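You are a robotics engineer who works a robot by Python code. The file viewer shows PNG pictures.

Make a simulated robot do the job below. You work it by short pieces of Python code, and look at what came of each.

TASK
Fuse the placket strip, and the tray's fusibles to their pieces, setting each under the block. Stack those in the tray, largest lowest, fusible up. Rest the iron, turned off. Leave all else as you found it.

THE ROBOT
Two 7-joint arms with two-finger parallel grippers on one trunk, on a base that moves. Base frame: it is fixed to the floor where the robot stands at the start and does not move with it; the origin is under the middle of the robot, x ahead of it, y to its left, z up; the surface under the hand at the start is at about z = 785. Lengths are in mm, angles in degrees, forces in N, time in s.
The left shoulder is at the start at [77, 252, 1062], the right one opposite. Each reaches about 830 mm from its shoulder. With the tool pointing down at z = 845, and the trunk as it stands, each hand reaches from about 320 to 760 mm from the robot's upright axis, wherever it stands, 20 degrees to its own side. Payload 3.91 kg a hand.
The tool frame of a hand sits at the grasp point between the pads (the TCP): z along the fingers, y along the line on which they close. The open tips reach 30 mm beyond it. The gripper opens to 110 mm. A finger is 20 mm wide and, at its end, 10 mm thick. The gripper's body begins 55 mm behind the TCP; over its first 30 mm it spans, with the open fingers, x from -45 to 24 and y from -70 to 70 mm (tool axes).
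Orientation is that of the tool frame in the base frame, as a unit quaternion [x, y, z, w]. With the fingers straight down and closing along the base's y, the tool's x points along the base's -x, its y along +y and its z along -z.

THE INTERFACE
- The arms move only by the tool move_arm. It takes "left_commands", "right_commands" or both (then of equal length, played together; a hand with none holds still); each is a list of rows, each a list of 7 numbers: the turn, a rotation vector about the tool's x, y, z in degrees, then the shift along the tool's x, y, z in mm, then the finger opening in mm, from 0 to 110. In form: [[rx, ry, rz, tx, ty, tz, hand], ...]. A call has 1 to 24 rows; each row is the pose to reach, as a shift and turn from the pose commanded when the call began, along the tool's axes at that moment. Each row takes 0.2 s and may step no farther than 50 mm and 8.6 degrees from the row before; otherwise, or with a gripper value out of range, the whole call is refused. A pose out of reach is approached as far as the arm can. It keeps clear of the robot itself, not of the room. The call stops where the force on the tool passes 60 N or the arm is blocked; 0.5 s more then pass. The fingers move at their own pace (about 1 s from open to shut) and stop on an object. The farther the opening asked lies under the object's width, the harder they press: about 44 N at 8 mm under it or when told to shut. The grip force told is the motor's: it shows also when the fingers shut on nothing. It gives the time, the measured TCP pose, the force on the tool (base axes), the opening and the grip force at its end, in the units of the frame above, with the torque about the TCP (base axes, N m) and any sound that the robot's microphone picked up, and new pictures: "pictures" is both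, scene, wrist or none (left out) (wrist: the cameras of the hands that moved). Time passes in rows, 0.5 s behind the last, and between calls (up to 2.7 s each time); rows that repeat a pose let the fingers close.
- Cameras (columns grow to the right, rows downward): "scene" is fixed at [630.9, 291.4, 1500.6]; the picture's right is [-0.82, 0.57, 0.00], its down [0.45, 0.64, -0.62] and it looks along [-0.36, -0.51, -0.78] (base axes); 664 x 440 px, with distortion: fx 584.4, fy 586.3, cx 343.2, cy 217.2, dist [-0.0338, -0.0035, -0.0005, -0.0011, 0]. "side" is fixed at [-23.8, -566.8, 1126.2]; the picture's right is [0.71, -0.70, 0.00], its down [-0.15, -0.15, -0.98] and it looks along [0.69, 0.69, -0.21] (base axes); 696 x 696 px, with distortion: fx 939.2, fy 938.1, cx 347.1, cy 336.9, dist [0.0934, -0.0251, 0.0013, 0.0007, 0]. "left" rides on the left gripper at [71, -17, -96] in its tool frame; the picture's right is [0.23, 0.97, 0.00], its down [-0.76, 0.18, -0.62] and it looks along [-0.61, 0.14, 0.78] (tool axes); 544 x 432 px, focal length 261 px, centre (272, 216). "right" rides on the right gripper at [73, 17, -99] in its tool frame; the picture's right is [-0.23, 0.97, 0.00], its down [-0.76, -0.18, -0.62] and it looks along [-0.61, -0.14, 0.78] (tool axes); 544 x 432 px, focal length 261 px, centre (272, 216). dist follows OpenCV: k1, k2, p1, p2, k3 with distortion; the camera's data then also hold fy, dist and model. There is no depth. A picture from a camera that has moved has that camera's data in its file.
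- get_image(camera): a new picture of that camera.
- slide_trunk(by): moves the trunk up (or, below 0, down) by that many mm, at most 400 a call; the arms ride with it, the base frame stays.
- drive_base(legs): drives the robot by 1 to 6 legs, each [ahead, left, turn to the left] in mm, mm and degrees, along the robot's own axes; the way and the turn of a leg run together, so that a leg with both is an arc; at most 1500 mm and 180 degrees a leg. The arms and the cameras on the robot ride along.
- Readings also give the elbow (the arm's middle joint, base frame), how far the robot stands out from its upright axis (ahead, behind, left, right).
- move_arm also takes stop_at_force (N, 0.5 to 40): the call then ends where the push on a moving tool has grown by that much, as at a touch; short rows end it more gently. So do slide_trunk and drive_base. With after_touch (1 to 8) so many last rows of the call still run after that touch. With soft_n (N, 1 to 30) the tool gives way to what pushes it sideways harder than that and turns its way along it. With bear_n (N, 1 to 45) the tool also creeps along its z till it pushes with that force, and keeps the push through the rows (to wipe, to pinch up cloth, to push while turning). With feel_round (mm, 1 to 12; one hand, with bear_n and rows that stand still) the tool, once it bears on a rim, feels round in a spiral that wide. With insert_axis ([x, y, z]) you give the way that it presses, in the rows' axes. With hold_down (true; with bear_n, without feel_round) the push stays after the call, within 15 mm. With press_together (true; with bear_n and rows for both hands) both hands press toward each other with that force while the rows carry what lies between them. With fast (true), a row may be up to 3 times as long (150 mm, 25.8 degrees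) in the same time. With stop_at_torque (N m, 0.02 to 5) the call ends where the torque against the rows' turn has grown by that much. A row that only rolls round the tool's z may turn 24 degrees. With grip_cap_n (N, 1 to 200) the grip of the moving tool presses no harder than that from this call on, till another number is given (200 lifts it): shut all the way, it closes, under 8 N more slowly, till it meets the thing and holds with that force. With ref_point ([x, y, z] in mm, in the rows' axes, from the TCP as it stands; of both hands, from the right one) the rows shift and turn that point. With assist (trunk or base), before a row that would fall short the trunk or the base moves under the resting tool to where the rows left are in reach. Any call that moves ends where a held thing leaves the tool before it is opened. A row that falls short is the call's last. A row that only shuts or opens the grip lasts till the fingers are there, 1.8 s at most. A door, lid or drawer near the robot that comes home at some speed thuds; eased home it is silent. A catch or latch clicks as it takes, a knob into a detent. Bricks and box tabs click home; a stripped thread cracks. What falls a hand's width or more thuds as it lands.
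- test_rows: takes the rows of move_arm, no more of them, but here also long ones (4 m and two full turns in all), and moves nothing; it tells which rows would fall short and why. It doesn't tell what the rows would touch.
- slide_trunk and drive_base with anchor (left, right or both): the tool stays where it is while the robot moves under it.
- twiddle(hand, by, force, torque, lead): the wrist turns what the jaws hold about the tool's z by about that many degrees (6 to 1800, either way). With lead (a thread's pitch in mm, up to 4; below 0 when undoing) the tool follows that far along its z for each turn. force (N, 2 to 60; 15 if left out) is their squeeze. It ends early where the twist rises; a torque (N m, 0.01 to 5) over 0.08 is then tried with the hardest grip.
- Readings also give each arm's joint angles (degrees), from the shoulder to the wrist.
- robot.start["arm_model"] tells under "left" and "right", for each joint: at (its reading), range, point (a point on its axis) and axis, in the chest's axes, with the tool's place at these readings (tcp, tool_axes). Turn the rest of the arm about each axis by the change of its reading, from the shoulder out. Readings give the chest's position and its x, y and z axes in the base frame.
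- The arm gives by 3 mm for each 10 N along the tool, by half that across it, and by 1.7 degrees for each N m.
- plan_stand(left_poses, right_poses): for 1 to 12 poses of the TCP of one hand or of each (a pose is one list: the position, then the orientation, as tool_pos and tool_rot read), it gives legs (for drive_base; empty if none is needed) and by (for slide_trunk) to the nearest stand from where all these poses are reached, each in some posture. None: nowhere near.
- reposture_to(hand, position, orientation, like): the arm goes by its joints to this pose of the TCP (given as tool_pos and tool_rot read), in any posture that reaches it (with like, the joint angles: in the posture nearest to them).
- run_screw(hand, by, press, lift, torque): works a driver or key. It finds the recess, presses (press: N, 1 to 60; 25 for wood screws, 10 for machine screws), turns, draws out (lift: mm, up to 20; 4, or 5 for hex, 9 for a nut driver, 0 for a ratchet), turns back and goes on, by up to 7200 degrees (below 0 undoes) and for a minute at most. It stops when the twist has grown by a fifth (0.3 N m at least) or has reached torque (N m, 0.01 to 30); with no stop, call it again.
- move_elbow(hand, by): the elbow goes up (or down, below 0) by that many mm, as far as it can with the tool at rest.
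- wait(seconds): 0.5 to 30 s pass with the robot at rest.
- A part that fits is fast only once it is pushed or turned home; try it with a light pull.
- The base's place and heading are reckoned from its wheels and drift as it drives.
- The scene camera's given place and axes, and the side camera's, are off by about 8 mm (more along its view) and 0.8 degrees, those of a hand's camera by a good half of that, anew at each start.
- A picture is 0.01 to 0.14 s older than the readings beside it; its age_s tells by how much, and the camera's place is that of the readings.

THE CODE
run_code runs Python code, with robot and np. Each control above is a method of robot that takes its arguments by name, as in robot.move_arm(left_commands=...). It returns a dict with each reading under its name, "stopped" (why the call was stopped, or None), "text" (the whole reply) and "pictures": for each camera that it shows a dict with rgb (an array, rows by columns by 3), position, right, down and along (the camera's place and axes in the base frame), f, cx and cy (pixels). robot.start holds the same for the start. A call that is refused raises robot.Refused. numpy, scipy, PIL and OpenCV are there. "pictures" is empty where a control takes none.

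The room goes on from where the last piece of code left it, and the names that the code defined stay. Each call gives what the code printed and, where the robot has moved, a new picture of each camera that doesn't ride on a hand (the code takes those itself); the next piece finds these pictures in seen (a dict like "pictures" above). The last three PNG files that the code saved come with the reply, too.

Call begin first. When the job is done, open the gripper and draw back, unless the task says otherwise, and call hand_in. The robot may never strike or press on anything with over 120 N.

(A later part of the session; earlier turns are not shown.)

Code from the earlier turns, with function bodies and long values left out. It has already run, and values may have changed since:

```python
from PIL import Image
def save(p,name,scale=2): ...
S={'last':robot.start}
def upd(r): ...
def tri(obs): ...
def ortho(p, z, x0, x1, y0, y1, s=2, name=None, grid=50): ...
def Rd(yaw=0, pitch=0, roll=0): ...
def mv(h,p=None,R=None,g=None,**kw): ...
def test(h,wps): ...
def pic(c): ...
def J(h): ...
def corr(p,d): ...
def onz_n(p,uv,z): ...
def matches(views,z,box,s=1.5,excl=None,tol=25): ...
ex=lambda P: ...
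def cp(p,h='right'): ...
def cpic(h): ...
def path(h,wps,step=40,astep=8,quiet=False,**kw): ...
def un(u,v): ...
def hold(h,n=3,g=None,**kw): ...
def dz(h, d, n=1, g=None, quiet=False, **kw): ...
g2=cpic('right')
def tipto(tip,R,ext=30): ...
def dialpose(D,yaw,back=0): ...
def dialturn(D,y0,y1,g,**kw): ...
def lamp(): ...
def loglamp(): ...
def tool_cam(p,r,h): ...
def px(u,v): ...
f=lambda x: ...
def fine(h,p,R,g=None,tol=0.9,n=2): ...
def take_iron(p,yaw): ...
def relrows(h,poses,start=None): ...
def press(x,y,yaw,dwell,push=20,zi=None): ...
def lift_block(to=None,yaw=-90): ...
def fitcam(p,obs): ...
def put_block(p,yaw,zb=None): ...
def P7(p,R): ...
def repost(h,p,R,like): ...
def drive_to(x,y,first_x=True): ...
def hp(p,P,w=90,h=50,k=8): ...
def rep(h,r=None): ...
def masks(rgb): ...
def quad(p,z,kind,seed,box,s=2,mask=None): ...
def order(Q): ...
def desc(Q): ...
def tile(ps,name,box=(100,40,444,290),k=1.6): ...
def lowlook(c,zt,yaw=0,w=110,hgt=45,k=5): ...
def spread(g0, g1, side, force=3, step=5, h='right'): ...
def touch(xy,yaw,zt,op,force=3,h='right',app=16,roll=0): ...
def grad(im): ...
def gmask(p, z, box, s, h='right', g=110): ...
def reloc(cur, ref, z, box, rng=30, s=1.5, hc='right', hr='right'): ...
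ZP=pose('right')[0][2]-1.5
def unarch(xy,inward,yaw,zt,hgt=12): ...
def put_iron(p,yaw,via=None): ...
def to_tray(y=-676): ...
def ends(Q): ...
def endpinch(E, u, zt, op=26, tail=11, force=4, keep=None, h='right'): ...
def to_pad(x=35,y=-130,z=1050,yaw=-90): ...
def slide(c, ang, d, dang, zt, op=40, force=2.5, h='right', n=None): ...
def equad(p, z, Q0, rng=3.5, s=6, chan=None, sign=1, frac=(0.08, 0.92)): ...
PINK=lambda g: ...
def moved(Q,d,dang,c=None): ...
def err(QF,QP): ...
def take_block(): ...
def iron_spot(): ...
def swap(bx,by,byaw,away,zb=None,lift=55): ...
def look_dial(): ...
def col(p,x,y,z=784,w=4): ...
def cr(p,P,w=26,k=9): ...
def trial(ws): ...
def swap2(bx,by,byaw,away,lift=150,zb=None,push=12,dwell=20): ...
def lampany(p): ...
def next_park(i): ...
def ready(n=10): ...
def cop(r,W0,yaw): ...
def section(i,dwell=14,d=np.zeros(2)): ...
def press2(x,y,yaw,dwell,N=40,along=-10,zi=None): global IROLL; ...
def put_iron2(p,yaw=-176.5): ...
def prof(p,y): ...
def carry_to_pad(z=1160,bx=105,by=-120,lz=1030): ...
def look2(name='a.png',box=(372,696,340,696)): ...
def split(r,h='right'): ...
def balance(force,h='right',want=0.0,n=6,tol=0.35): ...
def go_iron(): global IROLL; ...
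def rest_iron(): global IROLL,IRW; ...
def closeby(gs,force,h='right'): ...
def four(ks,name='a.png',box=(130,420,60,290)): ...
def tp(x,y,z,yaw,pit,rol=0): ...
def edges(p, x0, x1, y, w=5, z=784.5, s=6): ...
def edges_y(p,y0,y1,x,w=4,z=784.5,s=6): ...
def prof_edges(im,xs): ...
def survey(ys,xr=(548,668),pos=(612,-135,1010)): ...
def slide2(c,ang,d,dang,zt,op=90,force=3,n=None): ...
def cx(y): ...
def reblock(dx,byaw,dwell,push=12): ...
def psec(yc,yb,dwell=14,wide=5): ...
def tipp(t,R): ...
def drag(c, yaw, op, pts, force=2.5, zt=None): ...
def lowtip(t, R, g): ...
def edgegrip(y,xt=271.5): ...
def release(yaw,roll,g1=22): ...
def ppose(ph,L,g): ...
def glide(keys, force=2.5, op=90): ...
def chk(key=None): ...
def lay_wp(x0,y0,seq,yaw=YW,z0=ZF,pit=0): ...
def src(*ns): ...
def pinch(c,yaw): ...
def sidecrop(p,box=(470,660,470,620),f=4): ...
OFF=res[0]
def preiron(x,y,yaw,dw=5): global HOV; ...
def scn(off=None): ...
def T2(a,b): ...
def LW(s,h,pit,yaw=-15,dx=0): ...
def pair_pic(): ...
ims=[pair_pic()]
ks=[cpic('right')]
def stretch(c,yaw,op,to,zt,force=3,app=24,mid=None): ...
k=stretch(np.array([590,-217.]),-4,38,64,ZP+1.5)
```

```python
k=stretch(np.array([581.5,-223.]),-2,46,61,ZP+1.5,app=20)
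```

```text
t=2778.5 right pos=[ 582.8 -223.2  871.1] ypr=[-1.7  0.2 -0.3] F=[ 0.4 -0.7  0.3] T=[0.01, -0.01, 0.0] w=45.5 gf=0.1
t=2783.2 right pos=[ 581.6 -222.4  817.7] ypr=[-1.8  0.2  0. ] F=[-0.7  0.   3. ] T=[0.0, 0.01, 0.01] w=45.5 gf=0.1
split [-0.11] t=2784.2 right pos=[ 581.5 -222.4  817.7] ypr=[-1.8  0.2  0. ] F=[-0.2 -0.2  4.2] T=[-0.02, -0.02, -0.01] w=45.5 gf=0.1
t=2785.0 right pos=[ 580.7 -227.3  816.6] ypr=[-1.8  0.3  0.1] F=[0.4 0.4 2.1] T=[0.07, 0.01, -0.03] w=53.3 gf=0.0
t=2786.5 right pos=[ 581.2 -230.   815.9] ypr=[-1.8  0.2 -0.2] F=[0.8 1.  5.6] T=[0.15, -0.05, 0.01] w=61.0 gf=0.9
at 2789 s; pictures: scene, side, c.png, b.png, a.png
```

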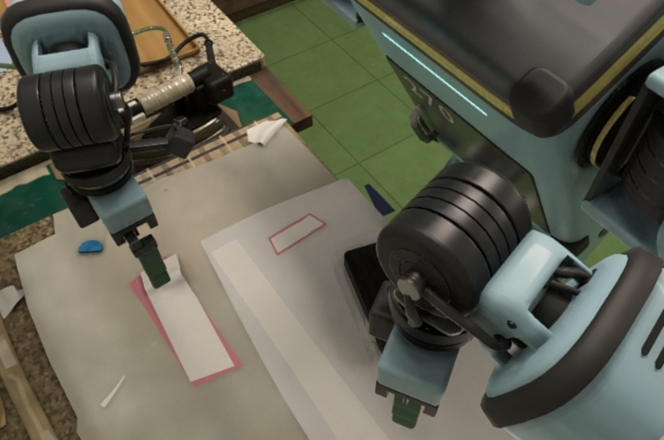

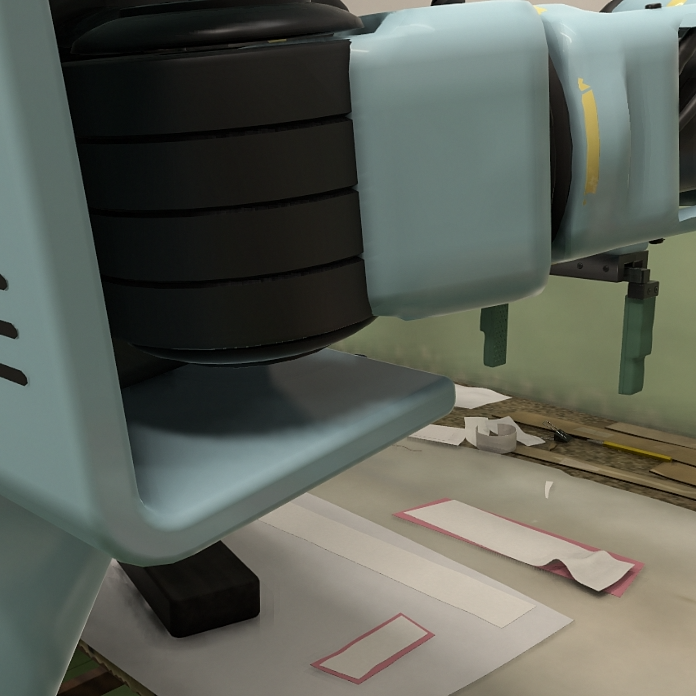

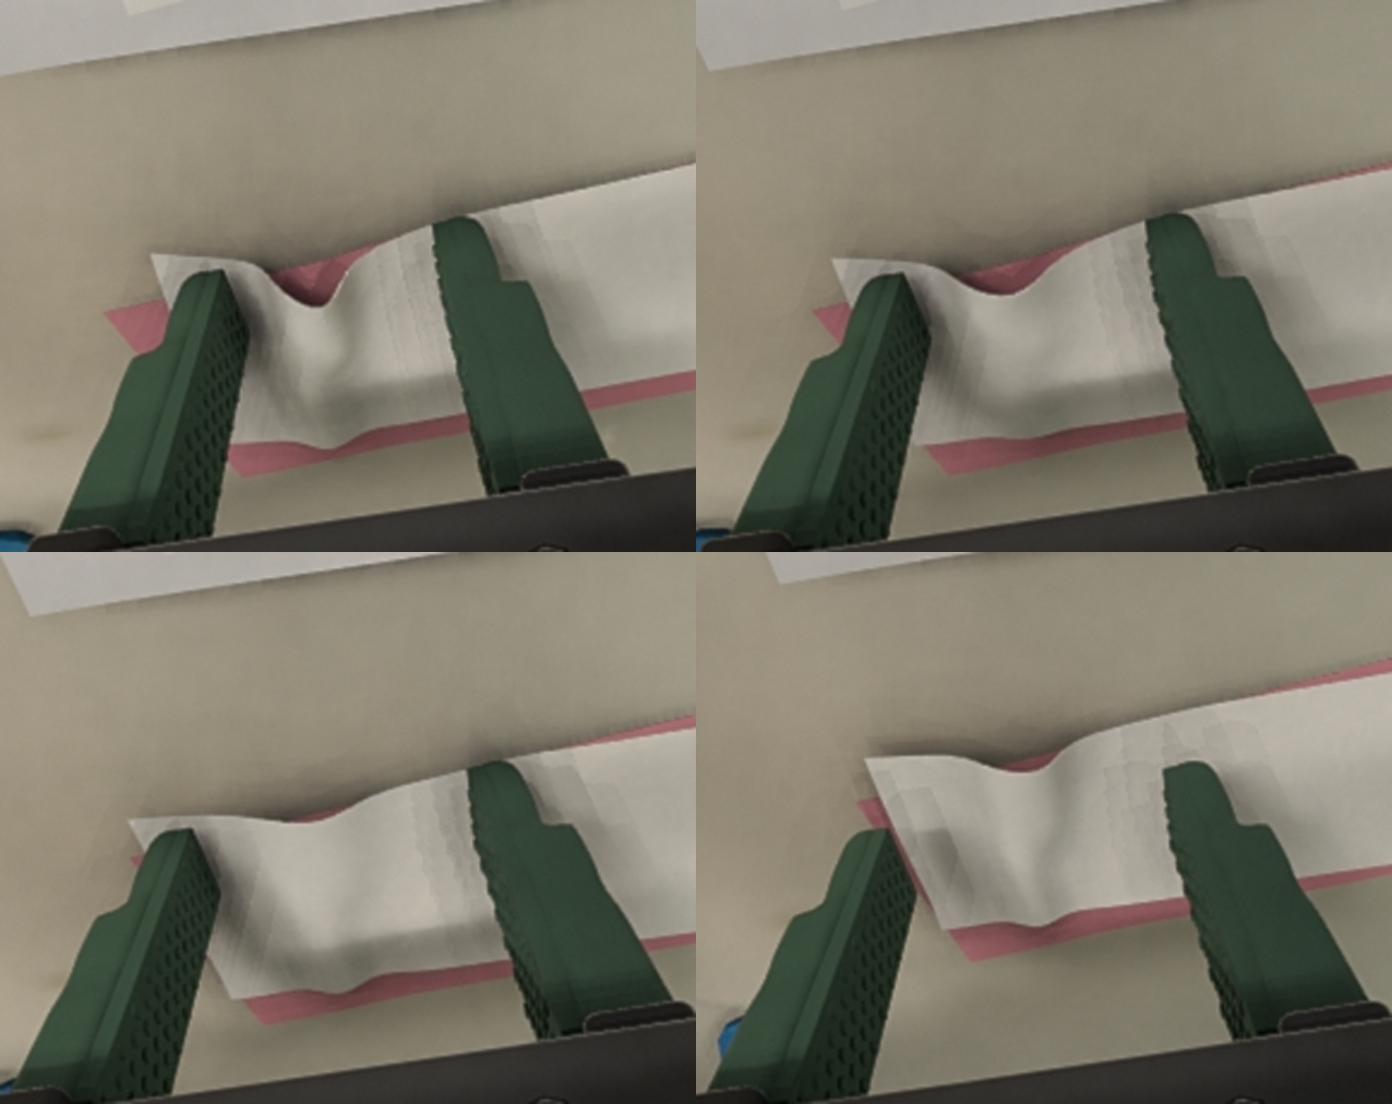

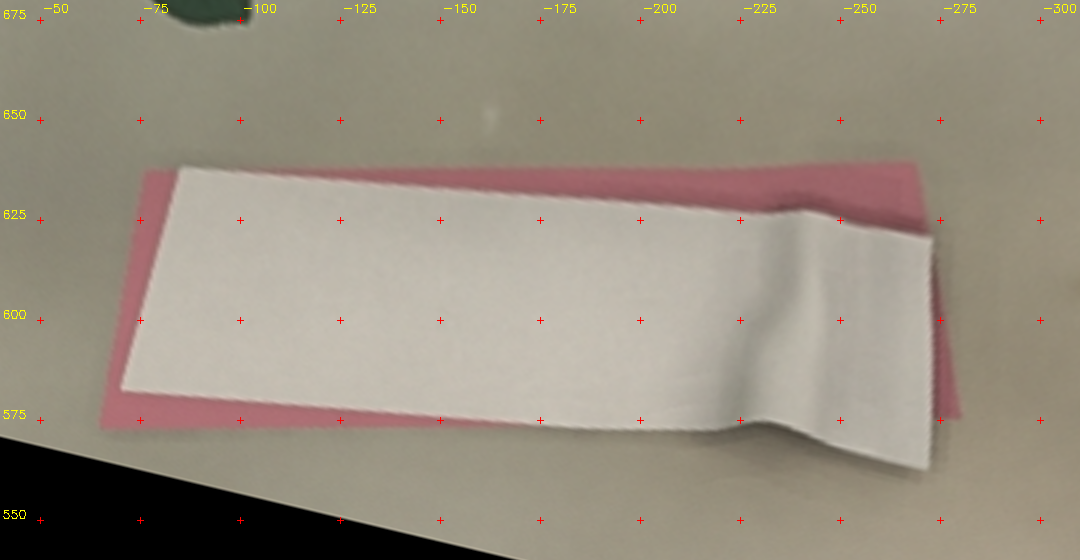

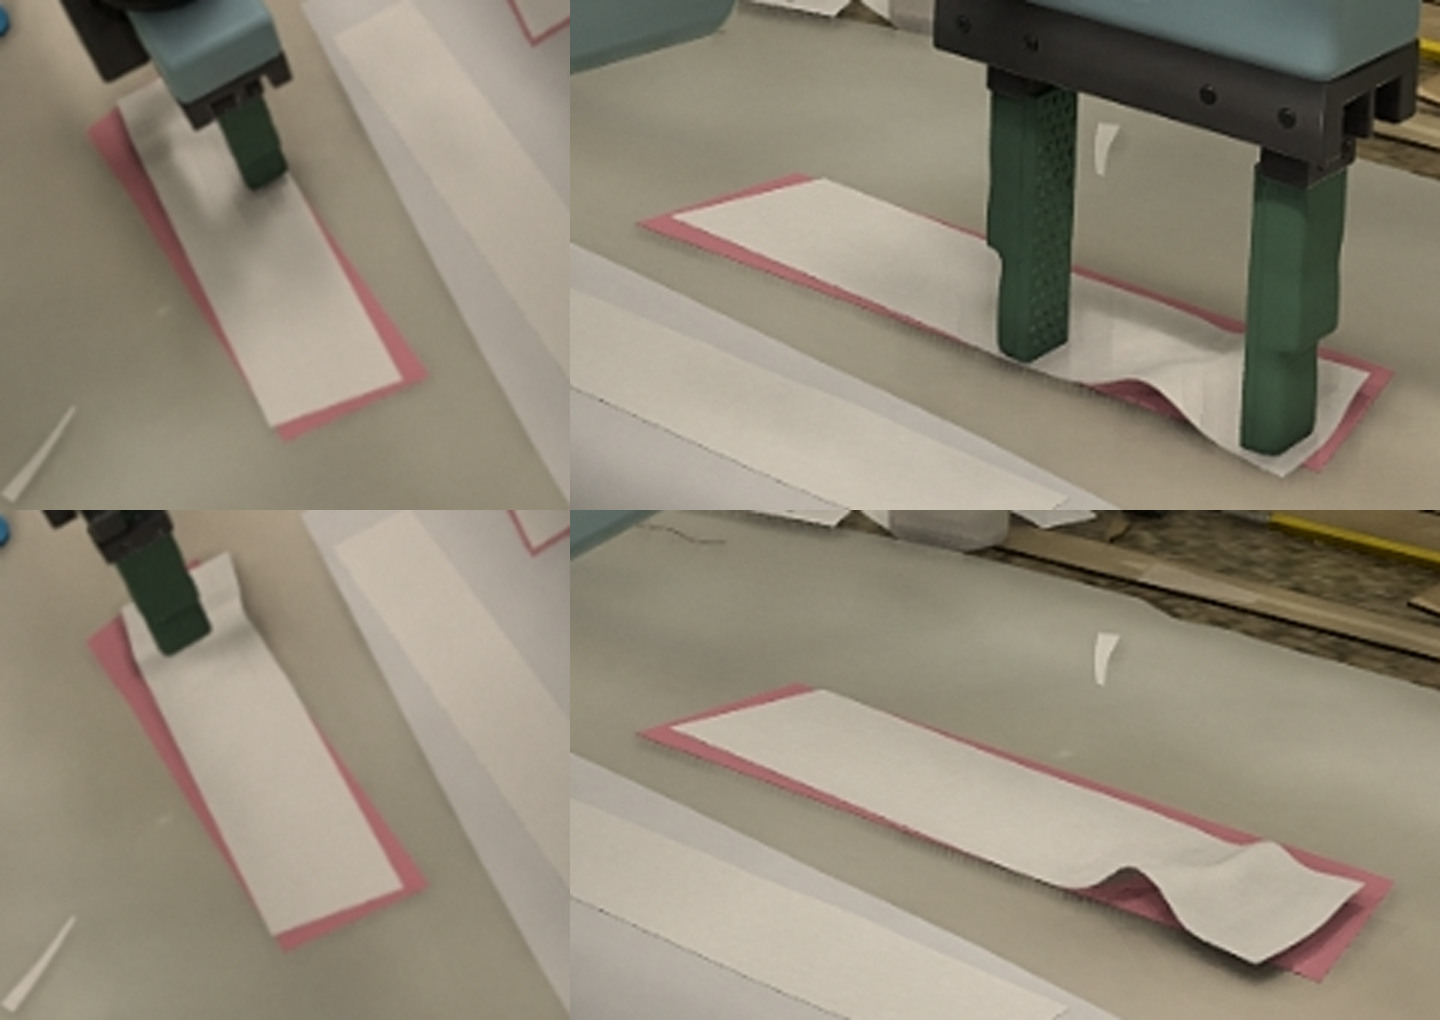

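```python
def surv2(ys=(-90,-130,-170,-200),pos=(612,-170,985),yr=(-310,-40),xr=(548,668),ye=((-55,-95),),name='b.png'):
    mv('right',list(pos),Rd(0),110,quiet=True); k=cpic('right')
    for y in ys:
        try:
            e=edges(k,xr[0],xr[1],y); print(y,e,'margins far/near',round(e[0]-e[1],1),round(e[2]-e[3],1))
        except Exception as ex: print(y,'fail',ex)
    ortho(k,785,xr[0]-8,xr[1]+12,yr[0],yr[1],s=4,name=name,grid=25); return k
slide2((605.8,-135),85.5,(0,4.0),5.0,ZP+1.5,op=80)
k=surv2(); Image.fromarray(pair_pic()).save('a.png')
```

```text
t=2794.7 right pos=[ 605.7 -134.3  817.2] ypr=[-4.4 -0.2 -0. ] F=[-1.2 -0.1  4.5] T=[0.01, 0.04, 0.0] w=79.8 gf=0.0
split [-0.03] t=2795.7 right pos=[ 605.7 -134.3  817.2] ypr=[-4.4 -0.2 -0. ] F=[-1.7 -0.4  3.9] T=[-0.02, 0.02, -0.02] w=79.8 gf=0.1
t=2798.3 right pos=[ 605.6 -130.9  816.8] ypr=[ 0.2 -0.1 -0.1] F=[-0.3 -0.9  2.3] T=[-0.02, -0.02, -0.01] w=79.8 gf=0.1
-90 [638.8 634.7 577.2 573.5] margins far/near 4.1 3.7
-130 [639.  634.7 577.2 573.8] margins far/near 4.3 3.4
-170 [639.3 634.8 577.2 574. ] margins far/near 4.5 3.2
-200 [639.3 635.  578.3 574.3] margins far/near 4.3 4.0
at 2801 s; pictures: scene, side, b.png, a.png
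```

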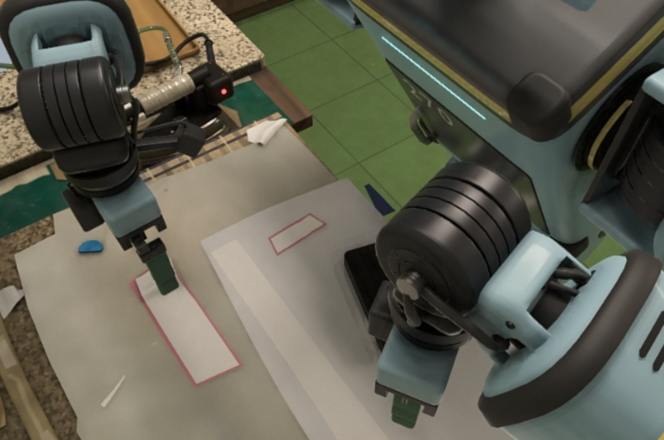

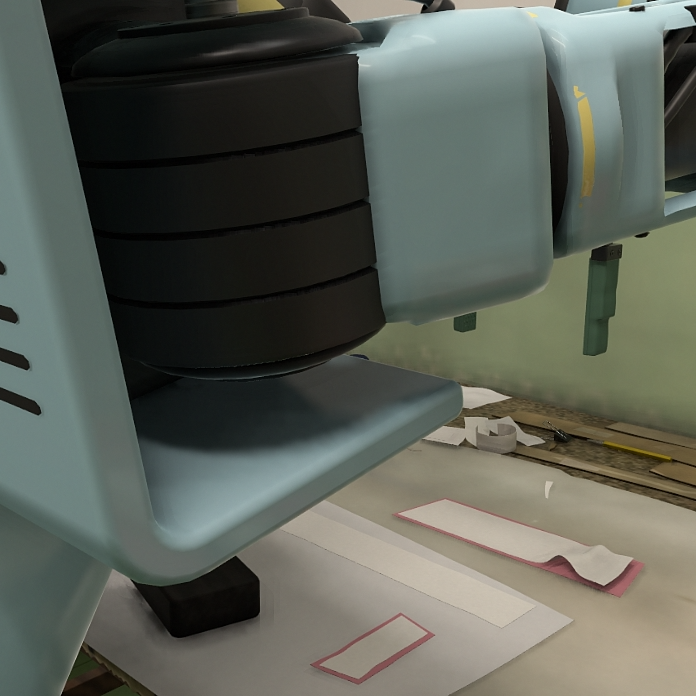

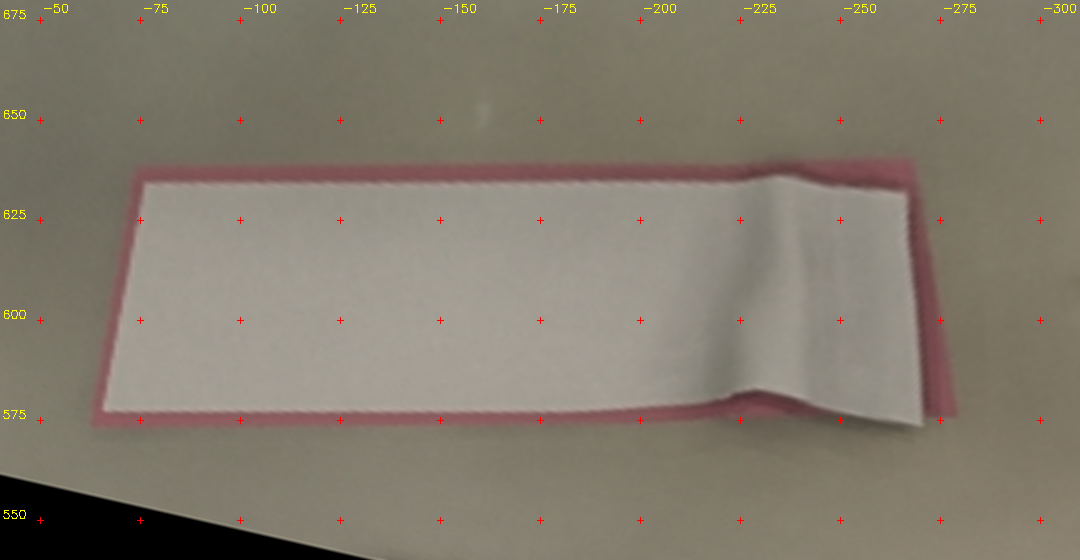

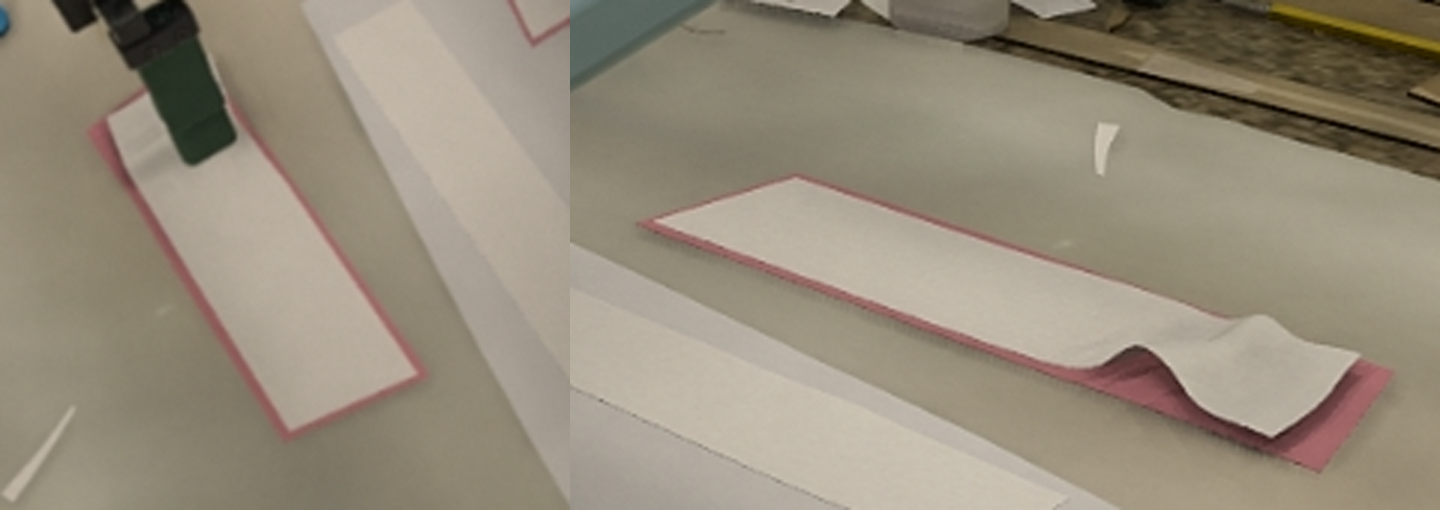

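```python
slide2((606,-130),90.2,(0.7,-0.3),0.9,ZP+1.5,op=80)
k=surv2(); Image.fromarray(pair_pic()).save('a.png'); print(edges_y(k,-95,-50,606))
```

```text
t=2806.8 right pos=[ 605.  -131.1  816.3] ypr=[-0.1  0.3  0. ] F=[-0.4 -0.2  4.8] T=[0.02, 0.03, -0.01] w=79.8 gf=0.0
split [0.34] t=2807.8 right pos=[ 605.  -131.1  816.3] ypr=[-0.1  0.2 -0.1] F=[-0.3 -0.2  1.7] T=[0.02, -0.01, -0.01] w=79.8 gf=0.0
t=2809.0 right pos=[ 605.2 -131.   816.3] ypr=[ 0.7  0.1 -0. ] F=[ 0.5 -1.   2.5] T=[-0.02, 0.0, -0.05] w=79.8 gf=0.1
-90 [638.5 634.2 577.  573.3] margins far/near 4.3 3.7
-130 [638.7 634.7 577.3 573.7] margins far/near 4.0 3.6
-170 [639.  635.3 577.8 573.8] margins far/near 3.7 4.0
-200 [638.8 636.  579.3 574.2] margins far/near 2.8 5.1
[-68.5 -71.5   nan   nan]
at 2812 s; pictures: scene, side, b.png, a.png
```

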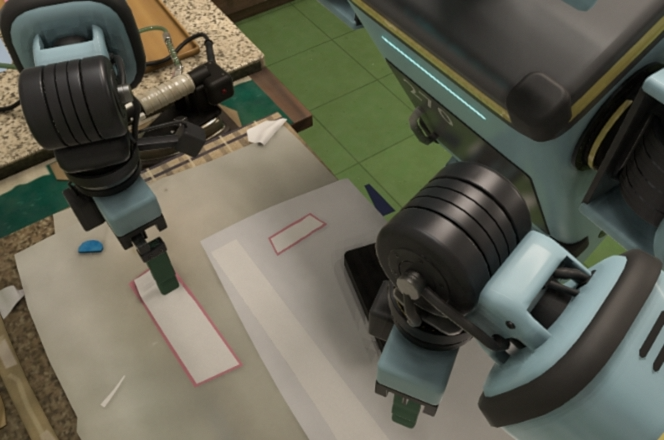

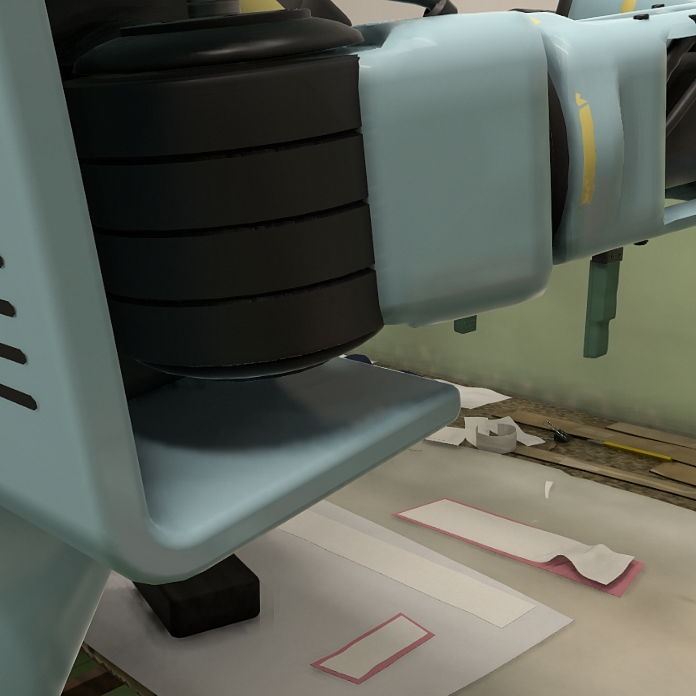

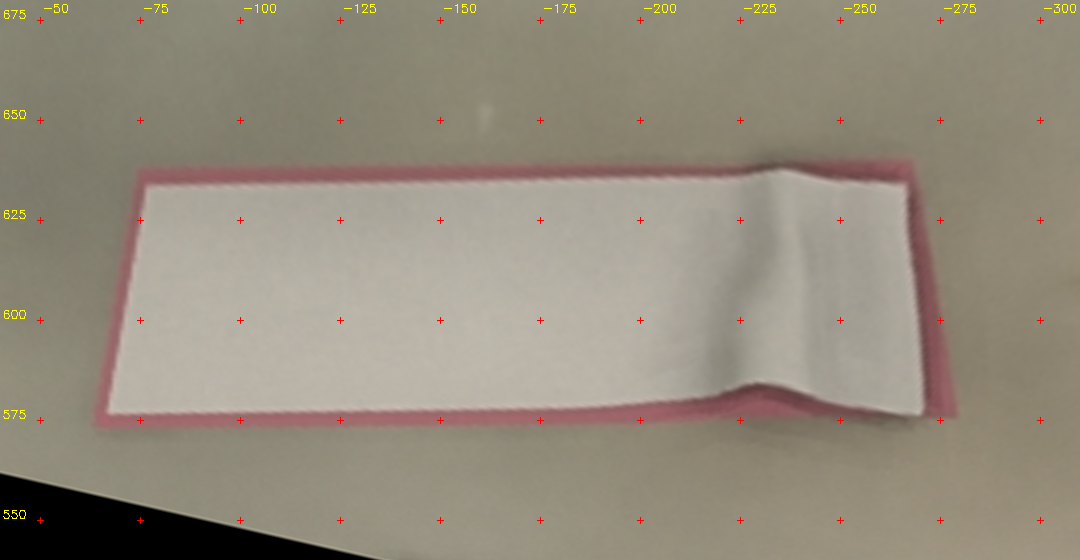

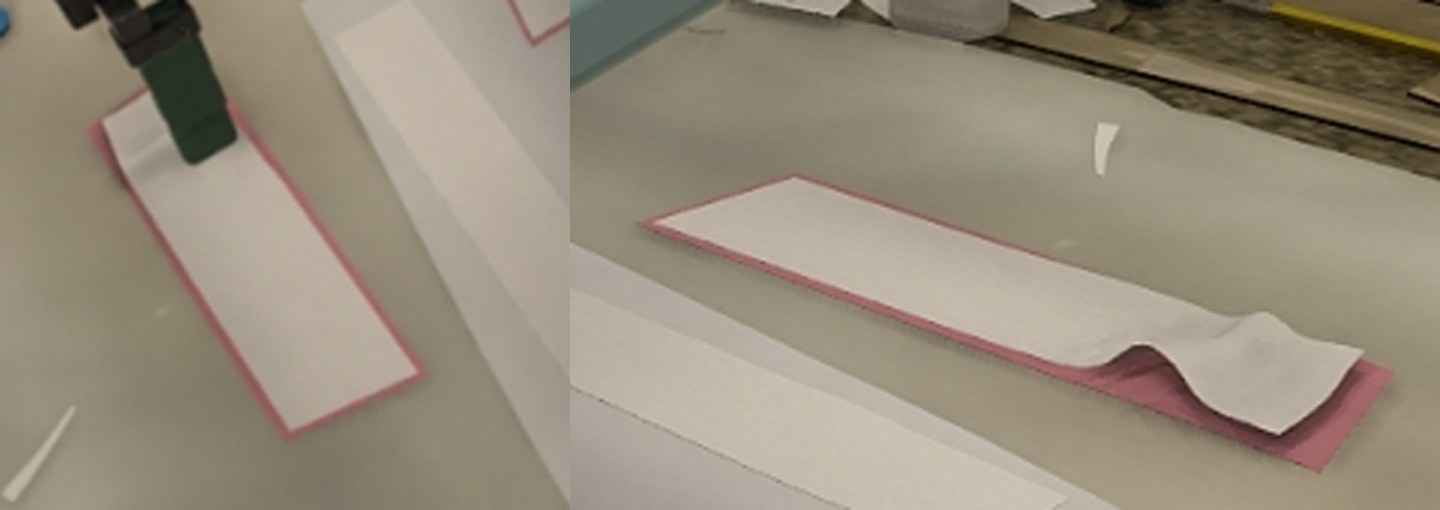

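```python
def relocate():
    global OFF
    mv('right',[520,-270,950],Rd(-90),58,quiet=True); k=cpic('right'); res=reloc(k,g2,782,(440,535,-262,-180),rng=40); print('OFF',res); OFF=res[0]; return k
mv('right',[560,-260,990],Rd(-45),58,quiet=True)
drive_to(28,-103); k=relocate()
ok=take_block(); print(ok,S['zb'])
if ok:
    mv('left',[400,130,890],Rd(-92),quiet=True)
    drive_to(106,-103); k=relocate()
    k=surv2(); print(edges_y(k,-100,-50,606))
```

```text
base [25.4, -107.9, -0.1] None
OFF (array([  8. , -16.7]), 0.45424121618270874)
block {'c': array([367.9, -22.3]), 'ang': 72.13, 'L': 161.5, 'l': 161.2, 'W': 64.5}
t=2824.0 left pos=[367.3 -23.  818.1] ypr=[-108.    -0.4    0.4] F=[0.2 0.1 0.2] T=[0.0, 0.01, 0.03] w=65.7 gf=43.6
t=2825.0 left pos=[367.7 -22.6 869. ] ypr=[-108.    -0.4    0.4] F=[ 0.1 -0.3 -3.2] T=[0.01, 0.03, 0.0] w=65.7 gf=43.7
True 818.1
base [108.0, -107.2, 0.1] None
OFF (array([  7.3, -16.7]), 0.42533251643180847)
-90 [637.5 633.3 576.  572.5] margins far/near 4.2 3.5
-130 [637.8 633.8 576.5 572.8] margins far/near 4.0 3.7
-170 [638.  634.5 577.  573. ] margins far/near 3.5 4.0
-200 [638.  635.  578.5 573.3] margins far/near 3.0 5.2
[-68. -71.  nan  nan]
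at 2832 s; pictures: scene, side, b.png
```

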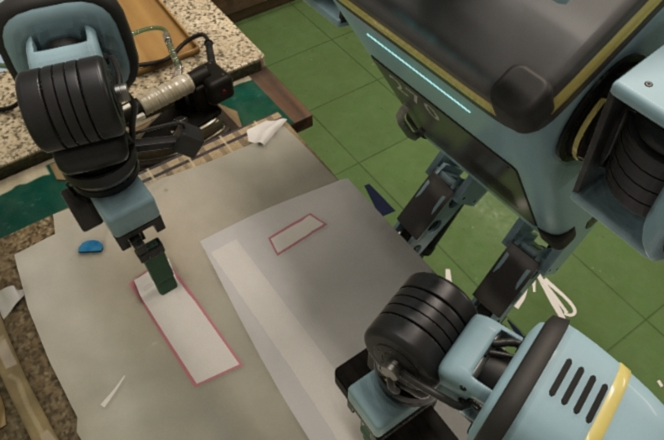

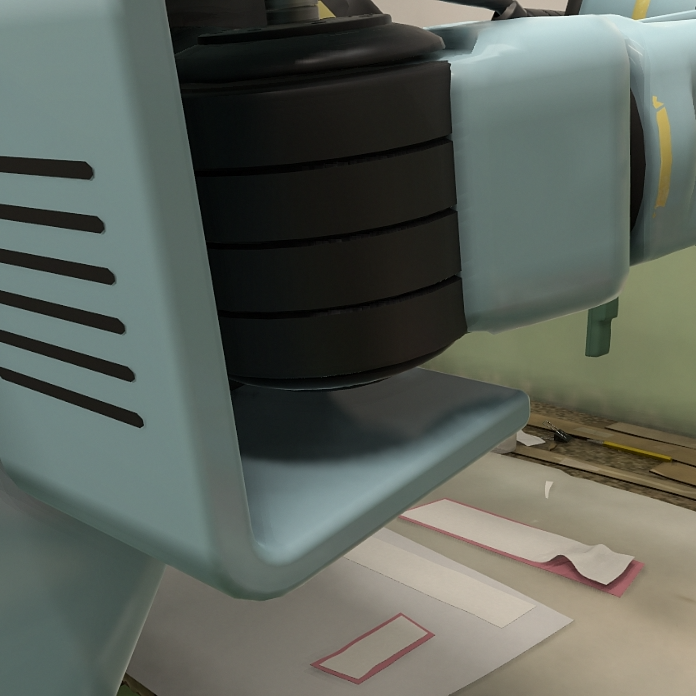

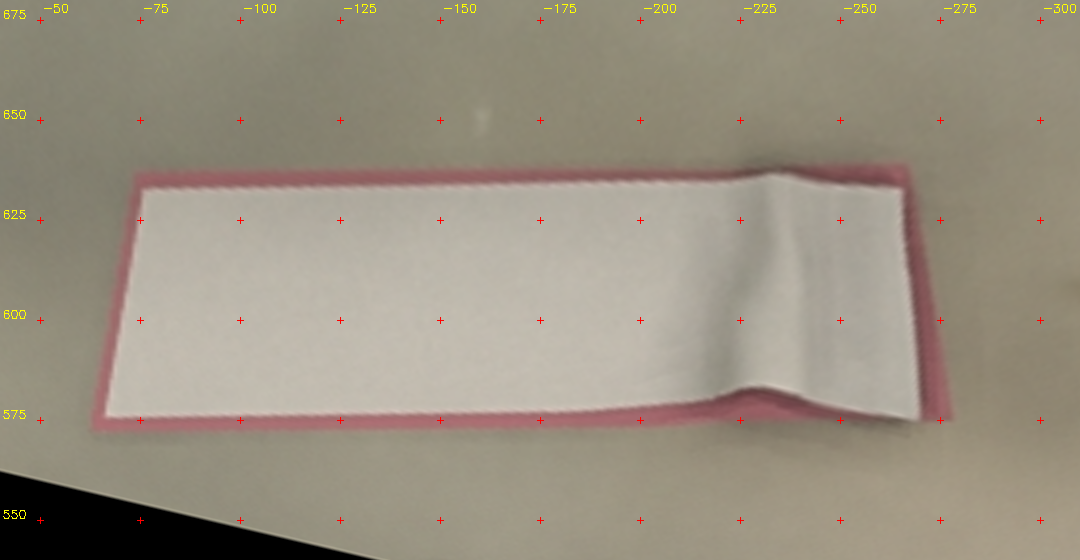

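```python
cx=lambda y: 604.6+(-90-y)*0.012
BYAW=-90; IY=-170; HOV=12
ok=go_iron(); assert ok
ok=psec(-100,-112,dwell=14,wide=0); print(ok)
Image.fromarray(np.hstack([S['pp']['rgb'],pic('scene')['rgb']])).save('s.png')
```

```text
t=2842.7 right pos=[ 427.2 -539.2  846.8] ypr=[-176.6   -0.     0. ] F=[ 0.2  0.4 -0.1] T=[0.02, 0.02, 0.02] w=58.0 gf=0.0
t=2843.6 right pos=[ 427.4 -538.9  846.8] ypr=[-176.7    0.5    0.3] F=[ 0.1 -0.4  0.5] T=[0.01, -0.01, 0.0] w=31.3 gf=44.4
t=2846.5 right pos=[ 428.8 -538.6  945.4] ypr=[-176.2    0.5    0.1] F=[  0.2   0.3 -21.1] T=[0.06, -0.23, 0.23] w=31.3 gf=44.3
ready at 2855.2
  cop [-32.  -7.] F [ 3.6  1.1 28.2] T [-0.2  0.5  0. ] z 897.3
  cop [-20.  -1.] F [ 3.4 -0.1 35.9] T [-0.2  0.3  0. ] z 897.0
  cop [-19.   4.] F [ 2.7 -1.2 37.1] T [-0.1  0.4 -0.1] z 896.3
  end cop [-16.   2.] F [ 2.  -0.9 36.5]
t=2879.0 right pos=[618.4 -96.9 896.3] ypr=[-170.2    0.7   -0.4] F=[ 2.4 -1.6 14.1] T=[-0.11, 0.19, 0.16] w=31.3 gf=43.9
contact 2865.3
iron off at 2879.4
t=2882.5 left pos=[ 604.5 -111.1  819.2] ypr=[-89.8  -0.2   0.3] F=[-1.5  1.2 10.7] T=[0.08, -0.05, 0.01] w=65.7 gf=43.8
t=2902.6 left pos=[ 604.5 -111.1  819.2] ypr=[-89.8  -0.2   0.3] F=[-1.6  1.8 11.5] T=[0.06, -0.03, 0.02] w=65.7 gf=44.0
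True
at 2904 s; pictures: scene, side, s.png
```

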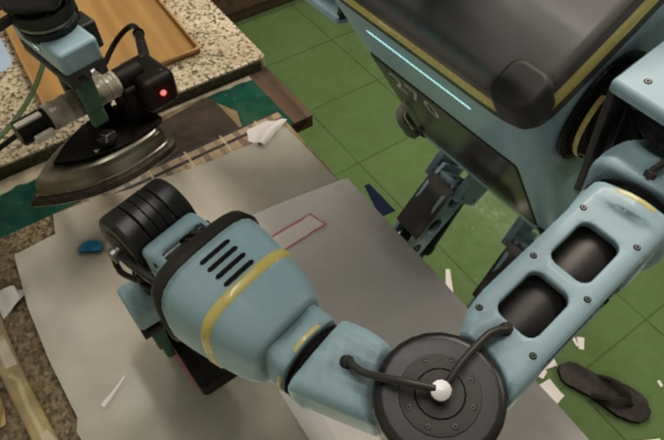

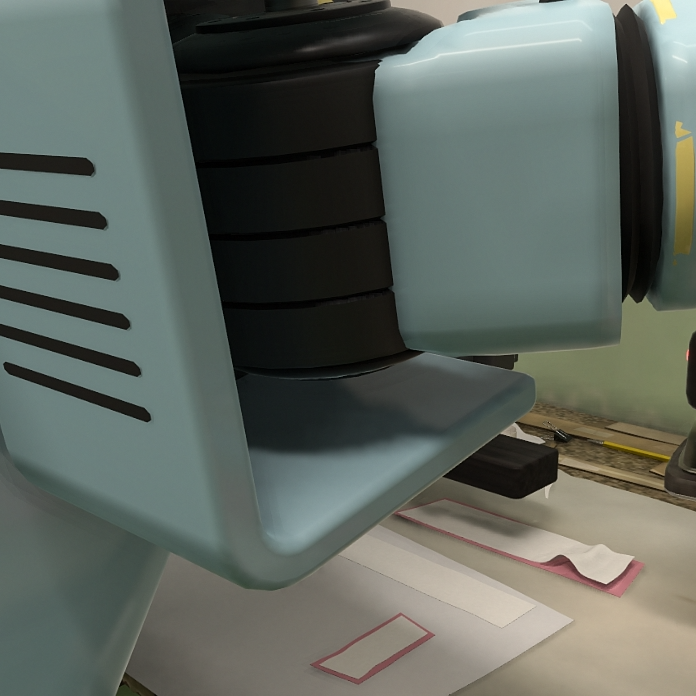

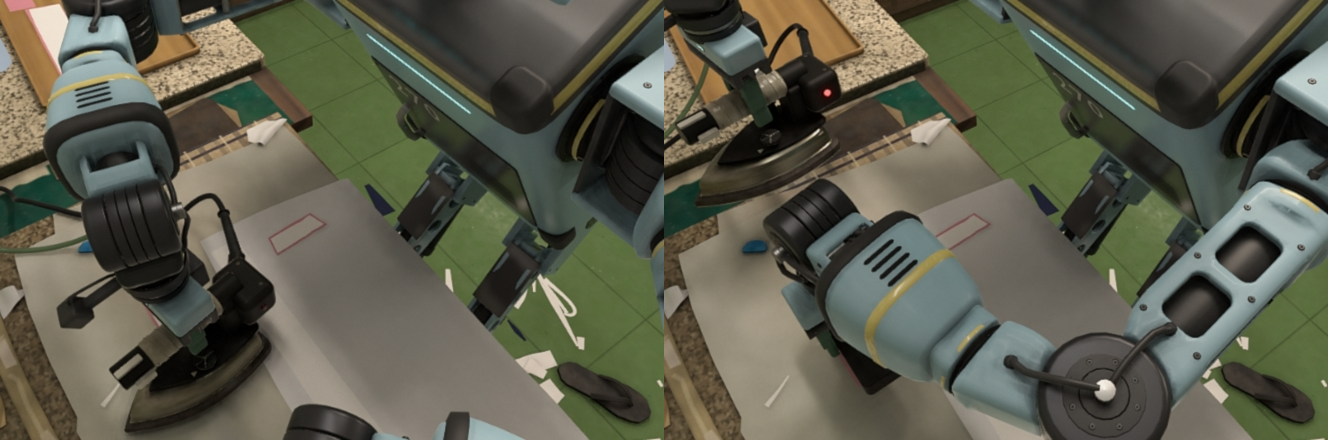

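```python
ok=psec(-164,-141,dwell=14,wide=0); print(ok)
mv('left',[cx(-220),-220+278,872],Rd(BYAW),quiet=True)
Image.fromarray(pair_pic()).save('a.png')
```

```text
ready at 2906.2
  cop [-32.   5.] F [ 3.7 -0.1 26.3] T [-0.   0.4  0.1] z 897.5
  cop [-13.   4.] F [ 1.3 -1.5 35.8] T [-0.1  0.3  0.1] z 897.3
  end cop [-15.   6.] F [ 2.3 -1.6 34.3]
t=2928.8 right pos=[ 617.5 -162.7  897.4] ypr=[-169.9   -0.3   -0.4] F=[ 2.4 -1.4 13.8] T=[-0.08, 0.21, 0.02] w=31.3 gf=44.1
contact 2915.1
iron off at 2929.2
t=2932.5 left pos=[ 608.  -142.4  817.8] ypr=[-89.8  -0.2   0.1] F=[-1.2  1.7  9.3] T=[0.08, 0.0, 0.02] w=65.7 gf=44.2
t=2952.6 left pos=[ 608.  -142.4  817.8] ypr=[-89.8  -0.2   0.1] F=[-1.3  1.5  8.8] T=[0.07, -0.03, 0.0] w=65.7 gf=43.6
True
at 2956 s; pictures: scene, side, a.png
```

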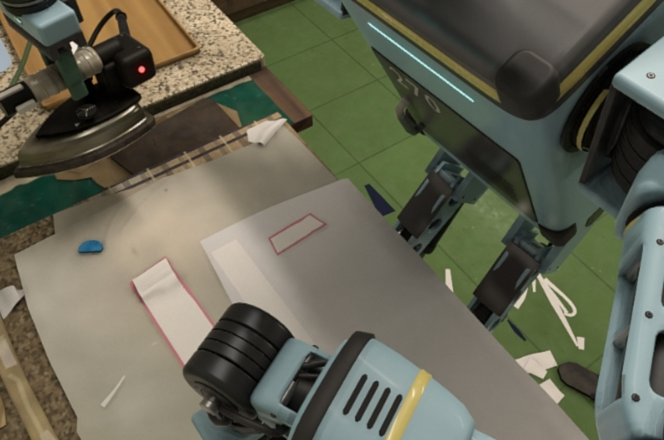

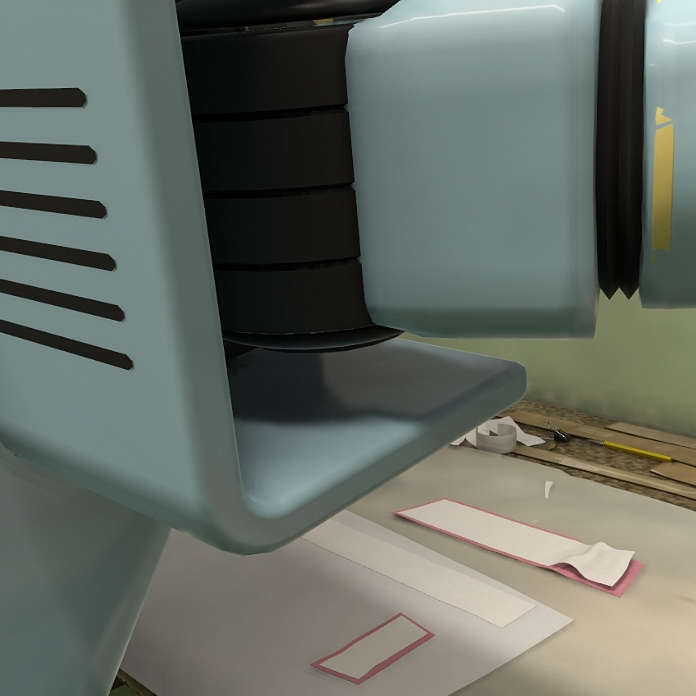

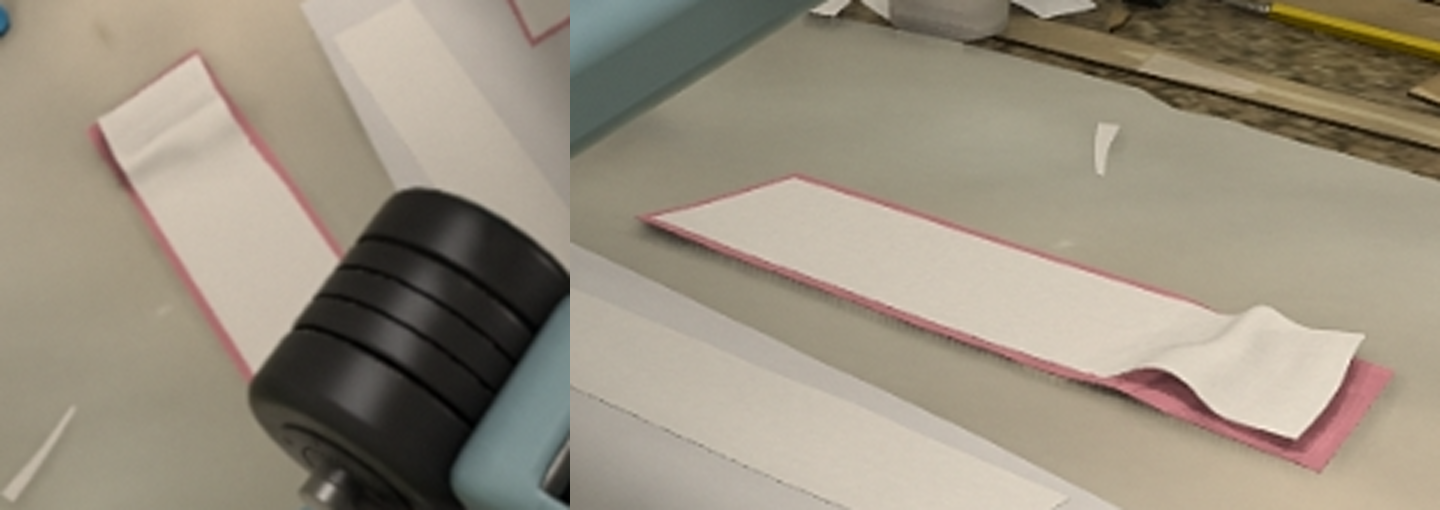

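```python
HOV=22
try: ok=psec(-240,-218,dwell=14,wide=0)
finally: HOV=12
print(ok)
mv('left',[cx(-220),-220+320,872],Rd(BYAW),quiet=True)
Image.fromarray(pair_pic()).save('a.png')
rest_iron()
path('right',[([430,-520,1000],Rd(-176.5),58),([500,-400,1010],Rd(-130),58),([560,-280,1010],Rd(-60),90)],quiet=True)
mv('left',[430,130,890],Rd(-92),quiet=True)
k=surv2(ys=(-90,-130,-170,-200,-230,-255)); print(edges_y(k,-300,-50,606)); Image.fromarray(pair_pic()).save('c.png')
```

```text
ready at 2956.3
  cop [-27.   7.] F [ 3.7  0.  28. ] T [0.1 0.4 0. ] z 897.7
  cop [-13.   1.] F [ 1.8 -0.9 37.1] T [-0.1  0.3 -0.1] z 897.5
  end cop [-14.   6.] F [ 2.2 -1.9 33.9]
t=2978.5 right pos=[ 619.7 -236.7  897.5] ypr=[-169.8   -0.    -0.3] F=[ 1.6 -1.7 12.6] T=[-0.08, 0.22, -0.15] w=31.3 gf=43.9
contact 2964.8
iron off at 2978.9
t=2982.1 left pos=[ 606.  -220.3  818.7] ypr=[-89.8  -0.2   0.2] F=[-1.2  1.1  4.5] T=[0.13, -0.04, 0.02] w=65.7 gf=44.4
t=3002.6 left pos=[ 606.1 -220.5  818.7] ypr=[-89.8  -0.2   0.4] F=[-1.3  0.2 10.9] T=[0.16, 0.0, 0.01] w=65.7 gf=44.1
True
t=3018.3 right pos=[ 428.3 -538.   849.1] ypr=[-176.6    0.1   -0.9] F=[ 6.7  4.5 -4.9] T=[-0.12, 0.26, -0.01] w=31.3 gf=44.1
t=3020.8 right pos=[ 427.8 -539.1  849.4] ypr=[-176.4   -0.3   -0.8] F=[-0.2 -0.8 -0.9] T=[0.02, -0.02, 0.01] w=58.3 gf=0.1
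[ 421.  -521.3]
-90 [638.3 633.8 576.7 573. ] margins far/near 4.5 3.7
-130 [638.8 634.5 577.2 573.3] margins far/near 4.3 3.9
-170 [639.3 635.2 577.7 573.5] margins far/near 4.1 4.2
-200 [639.5 635.5 579.2 574.2] margins far/near 4.0 5.0
-230 [639.7 636.2 580.2 575.3] margins far/near 3.5 4.9
-255 [640.7 635.3   nan   nan] margins far/near 5.4 nan
[ -68.2  -71.2 -271.8 -275.7]
at 3030 s; pictures: scene, side, a.png, b.png, c.png
```

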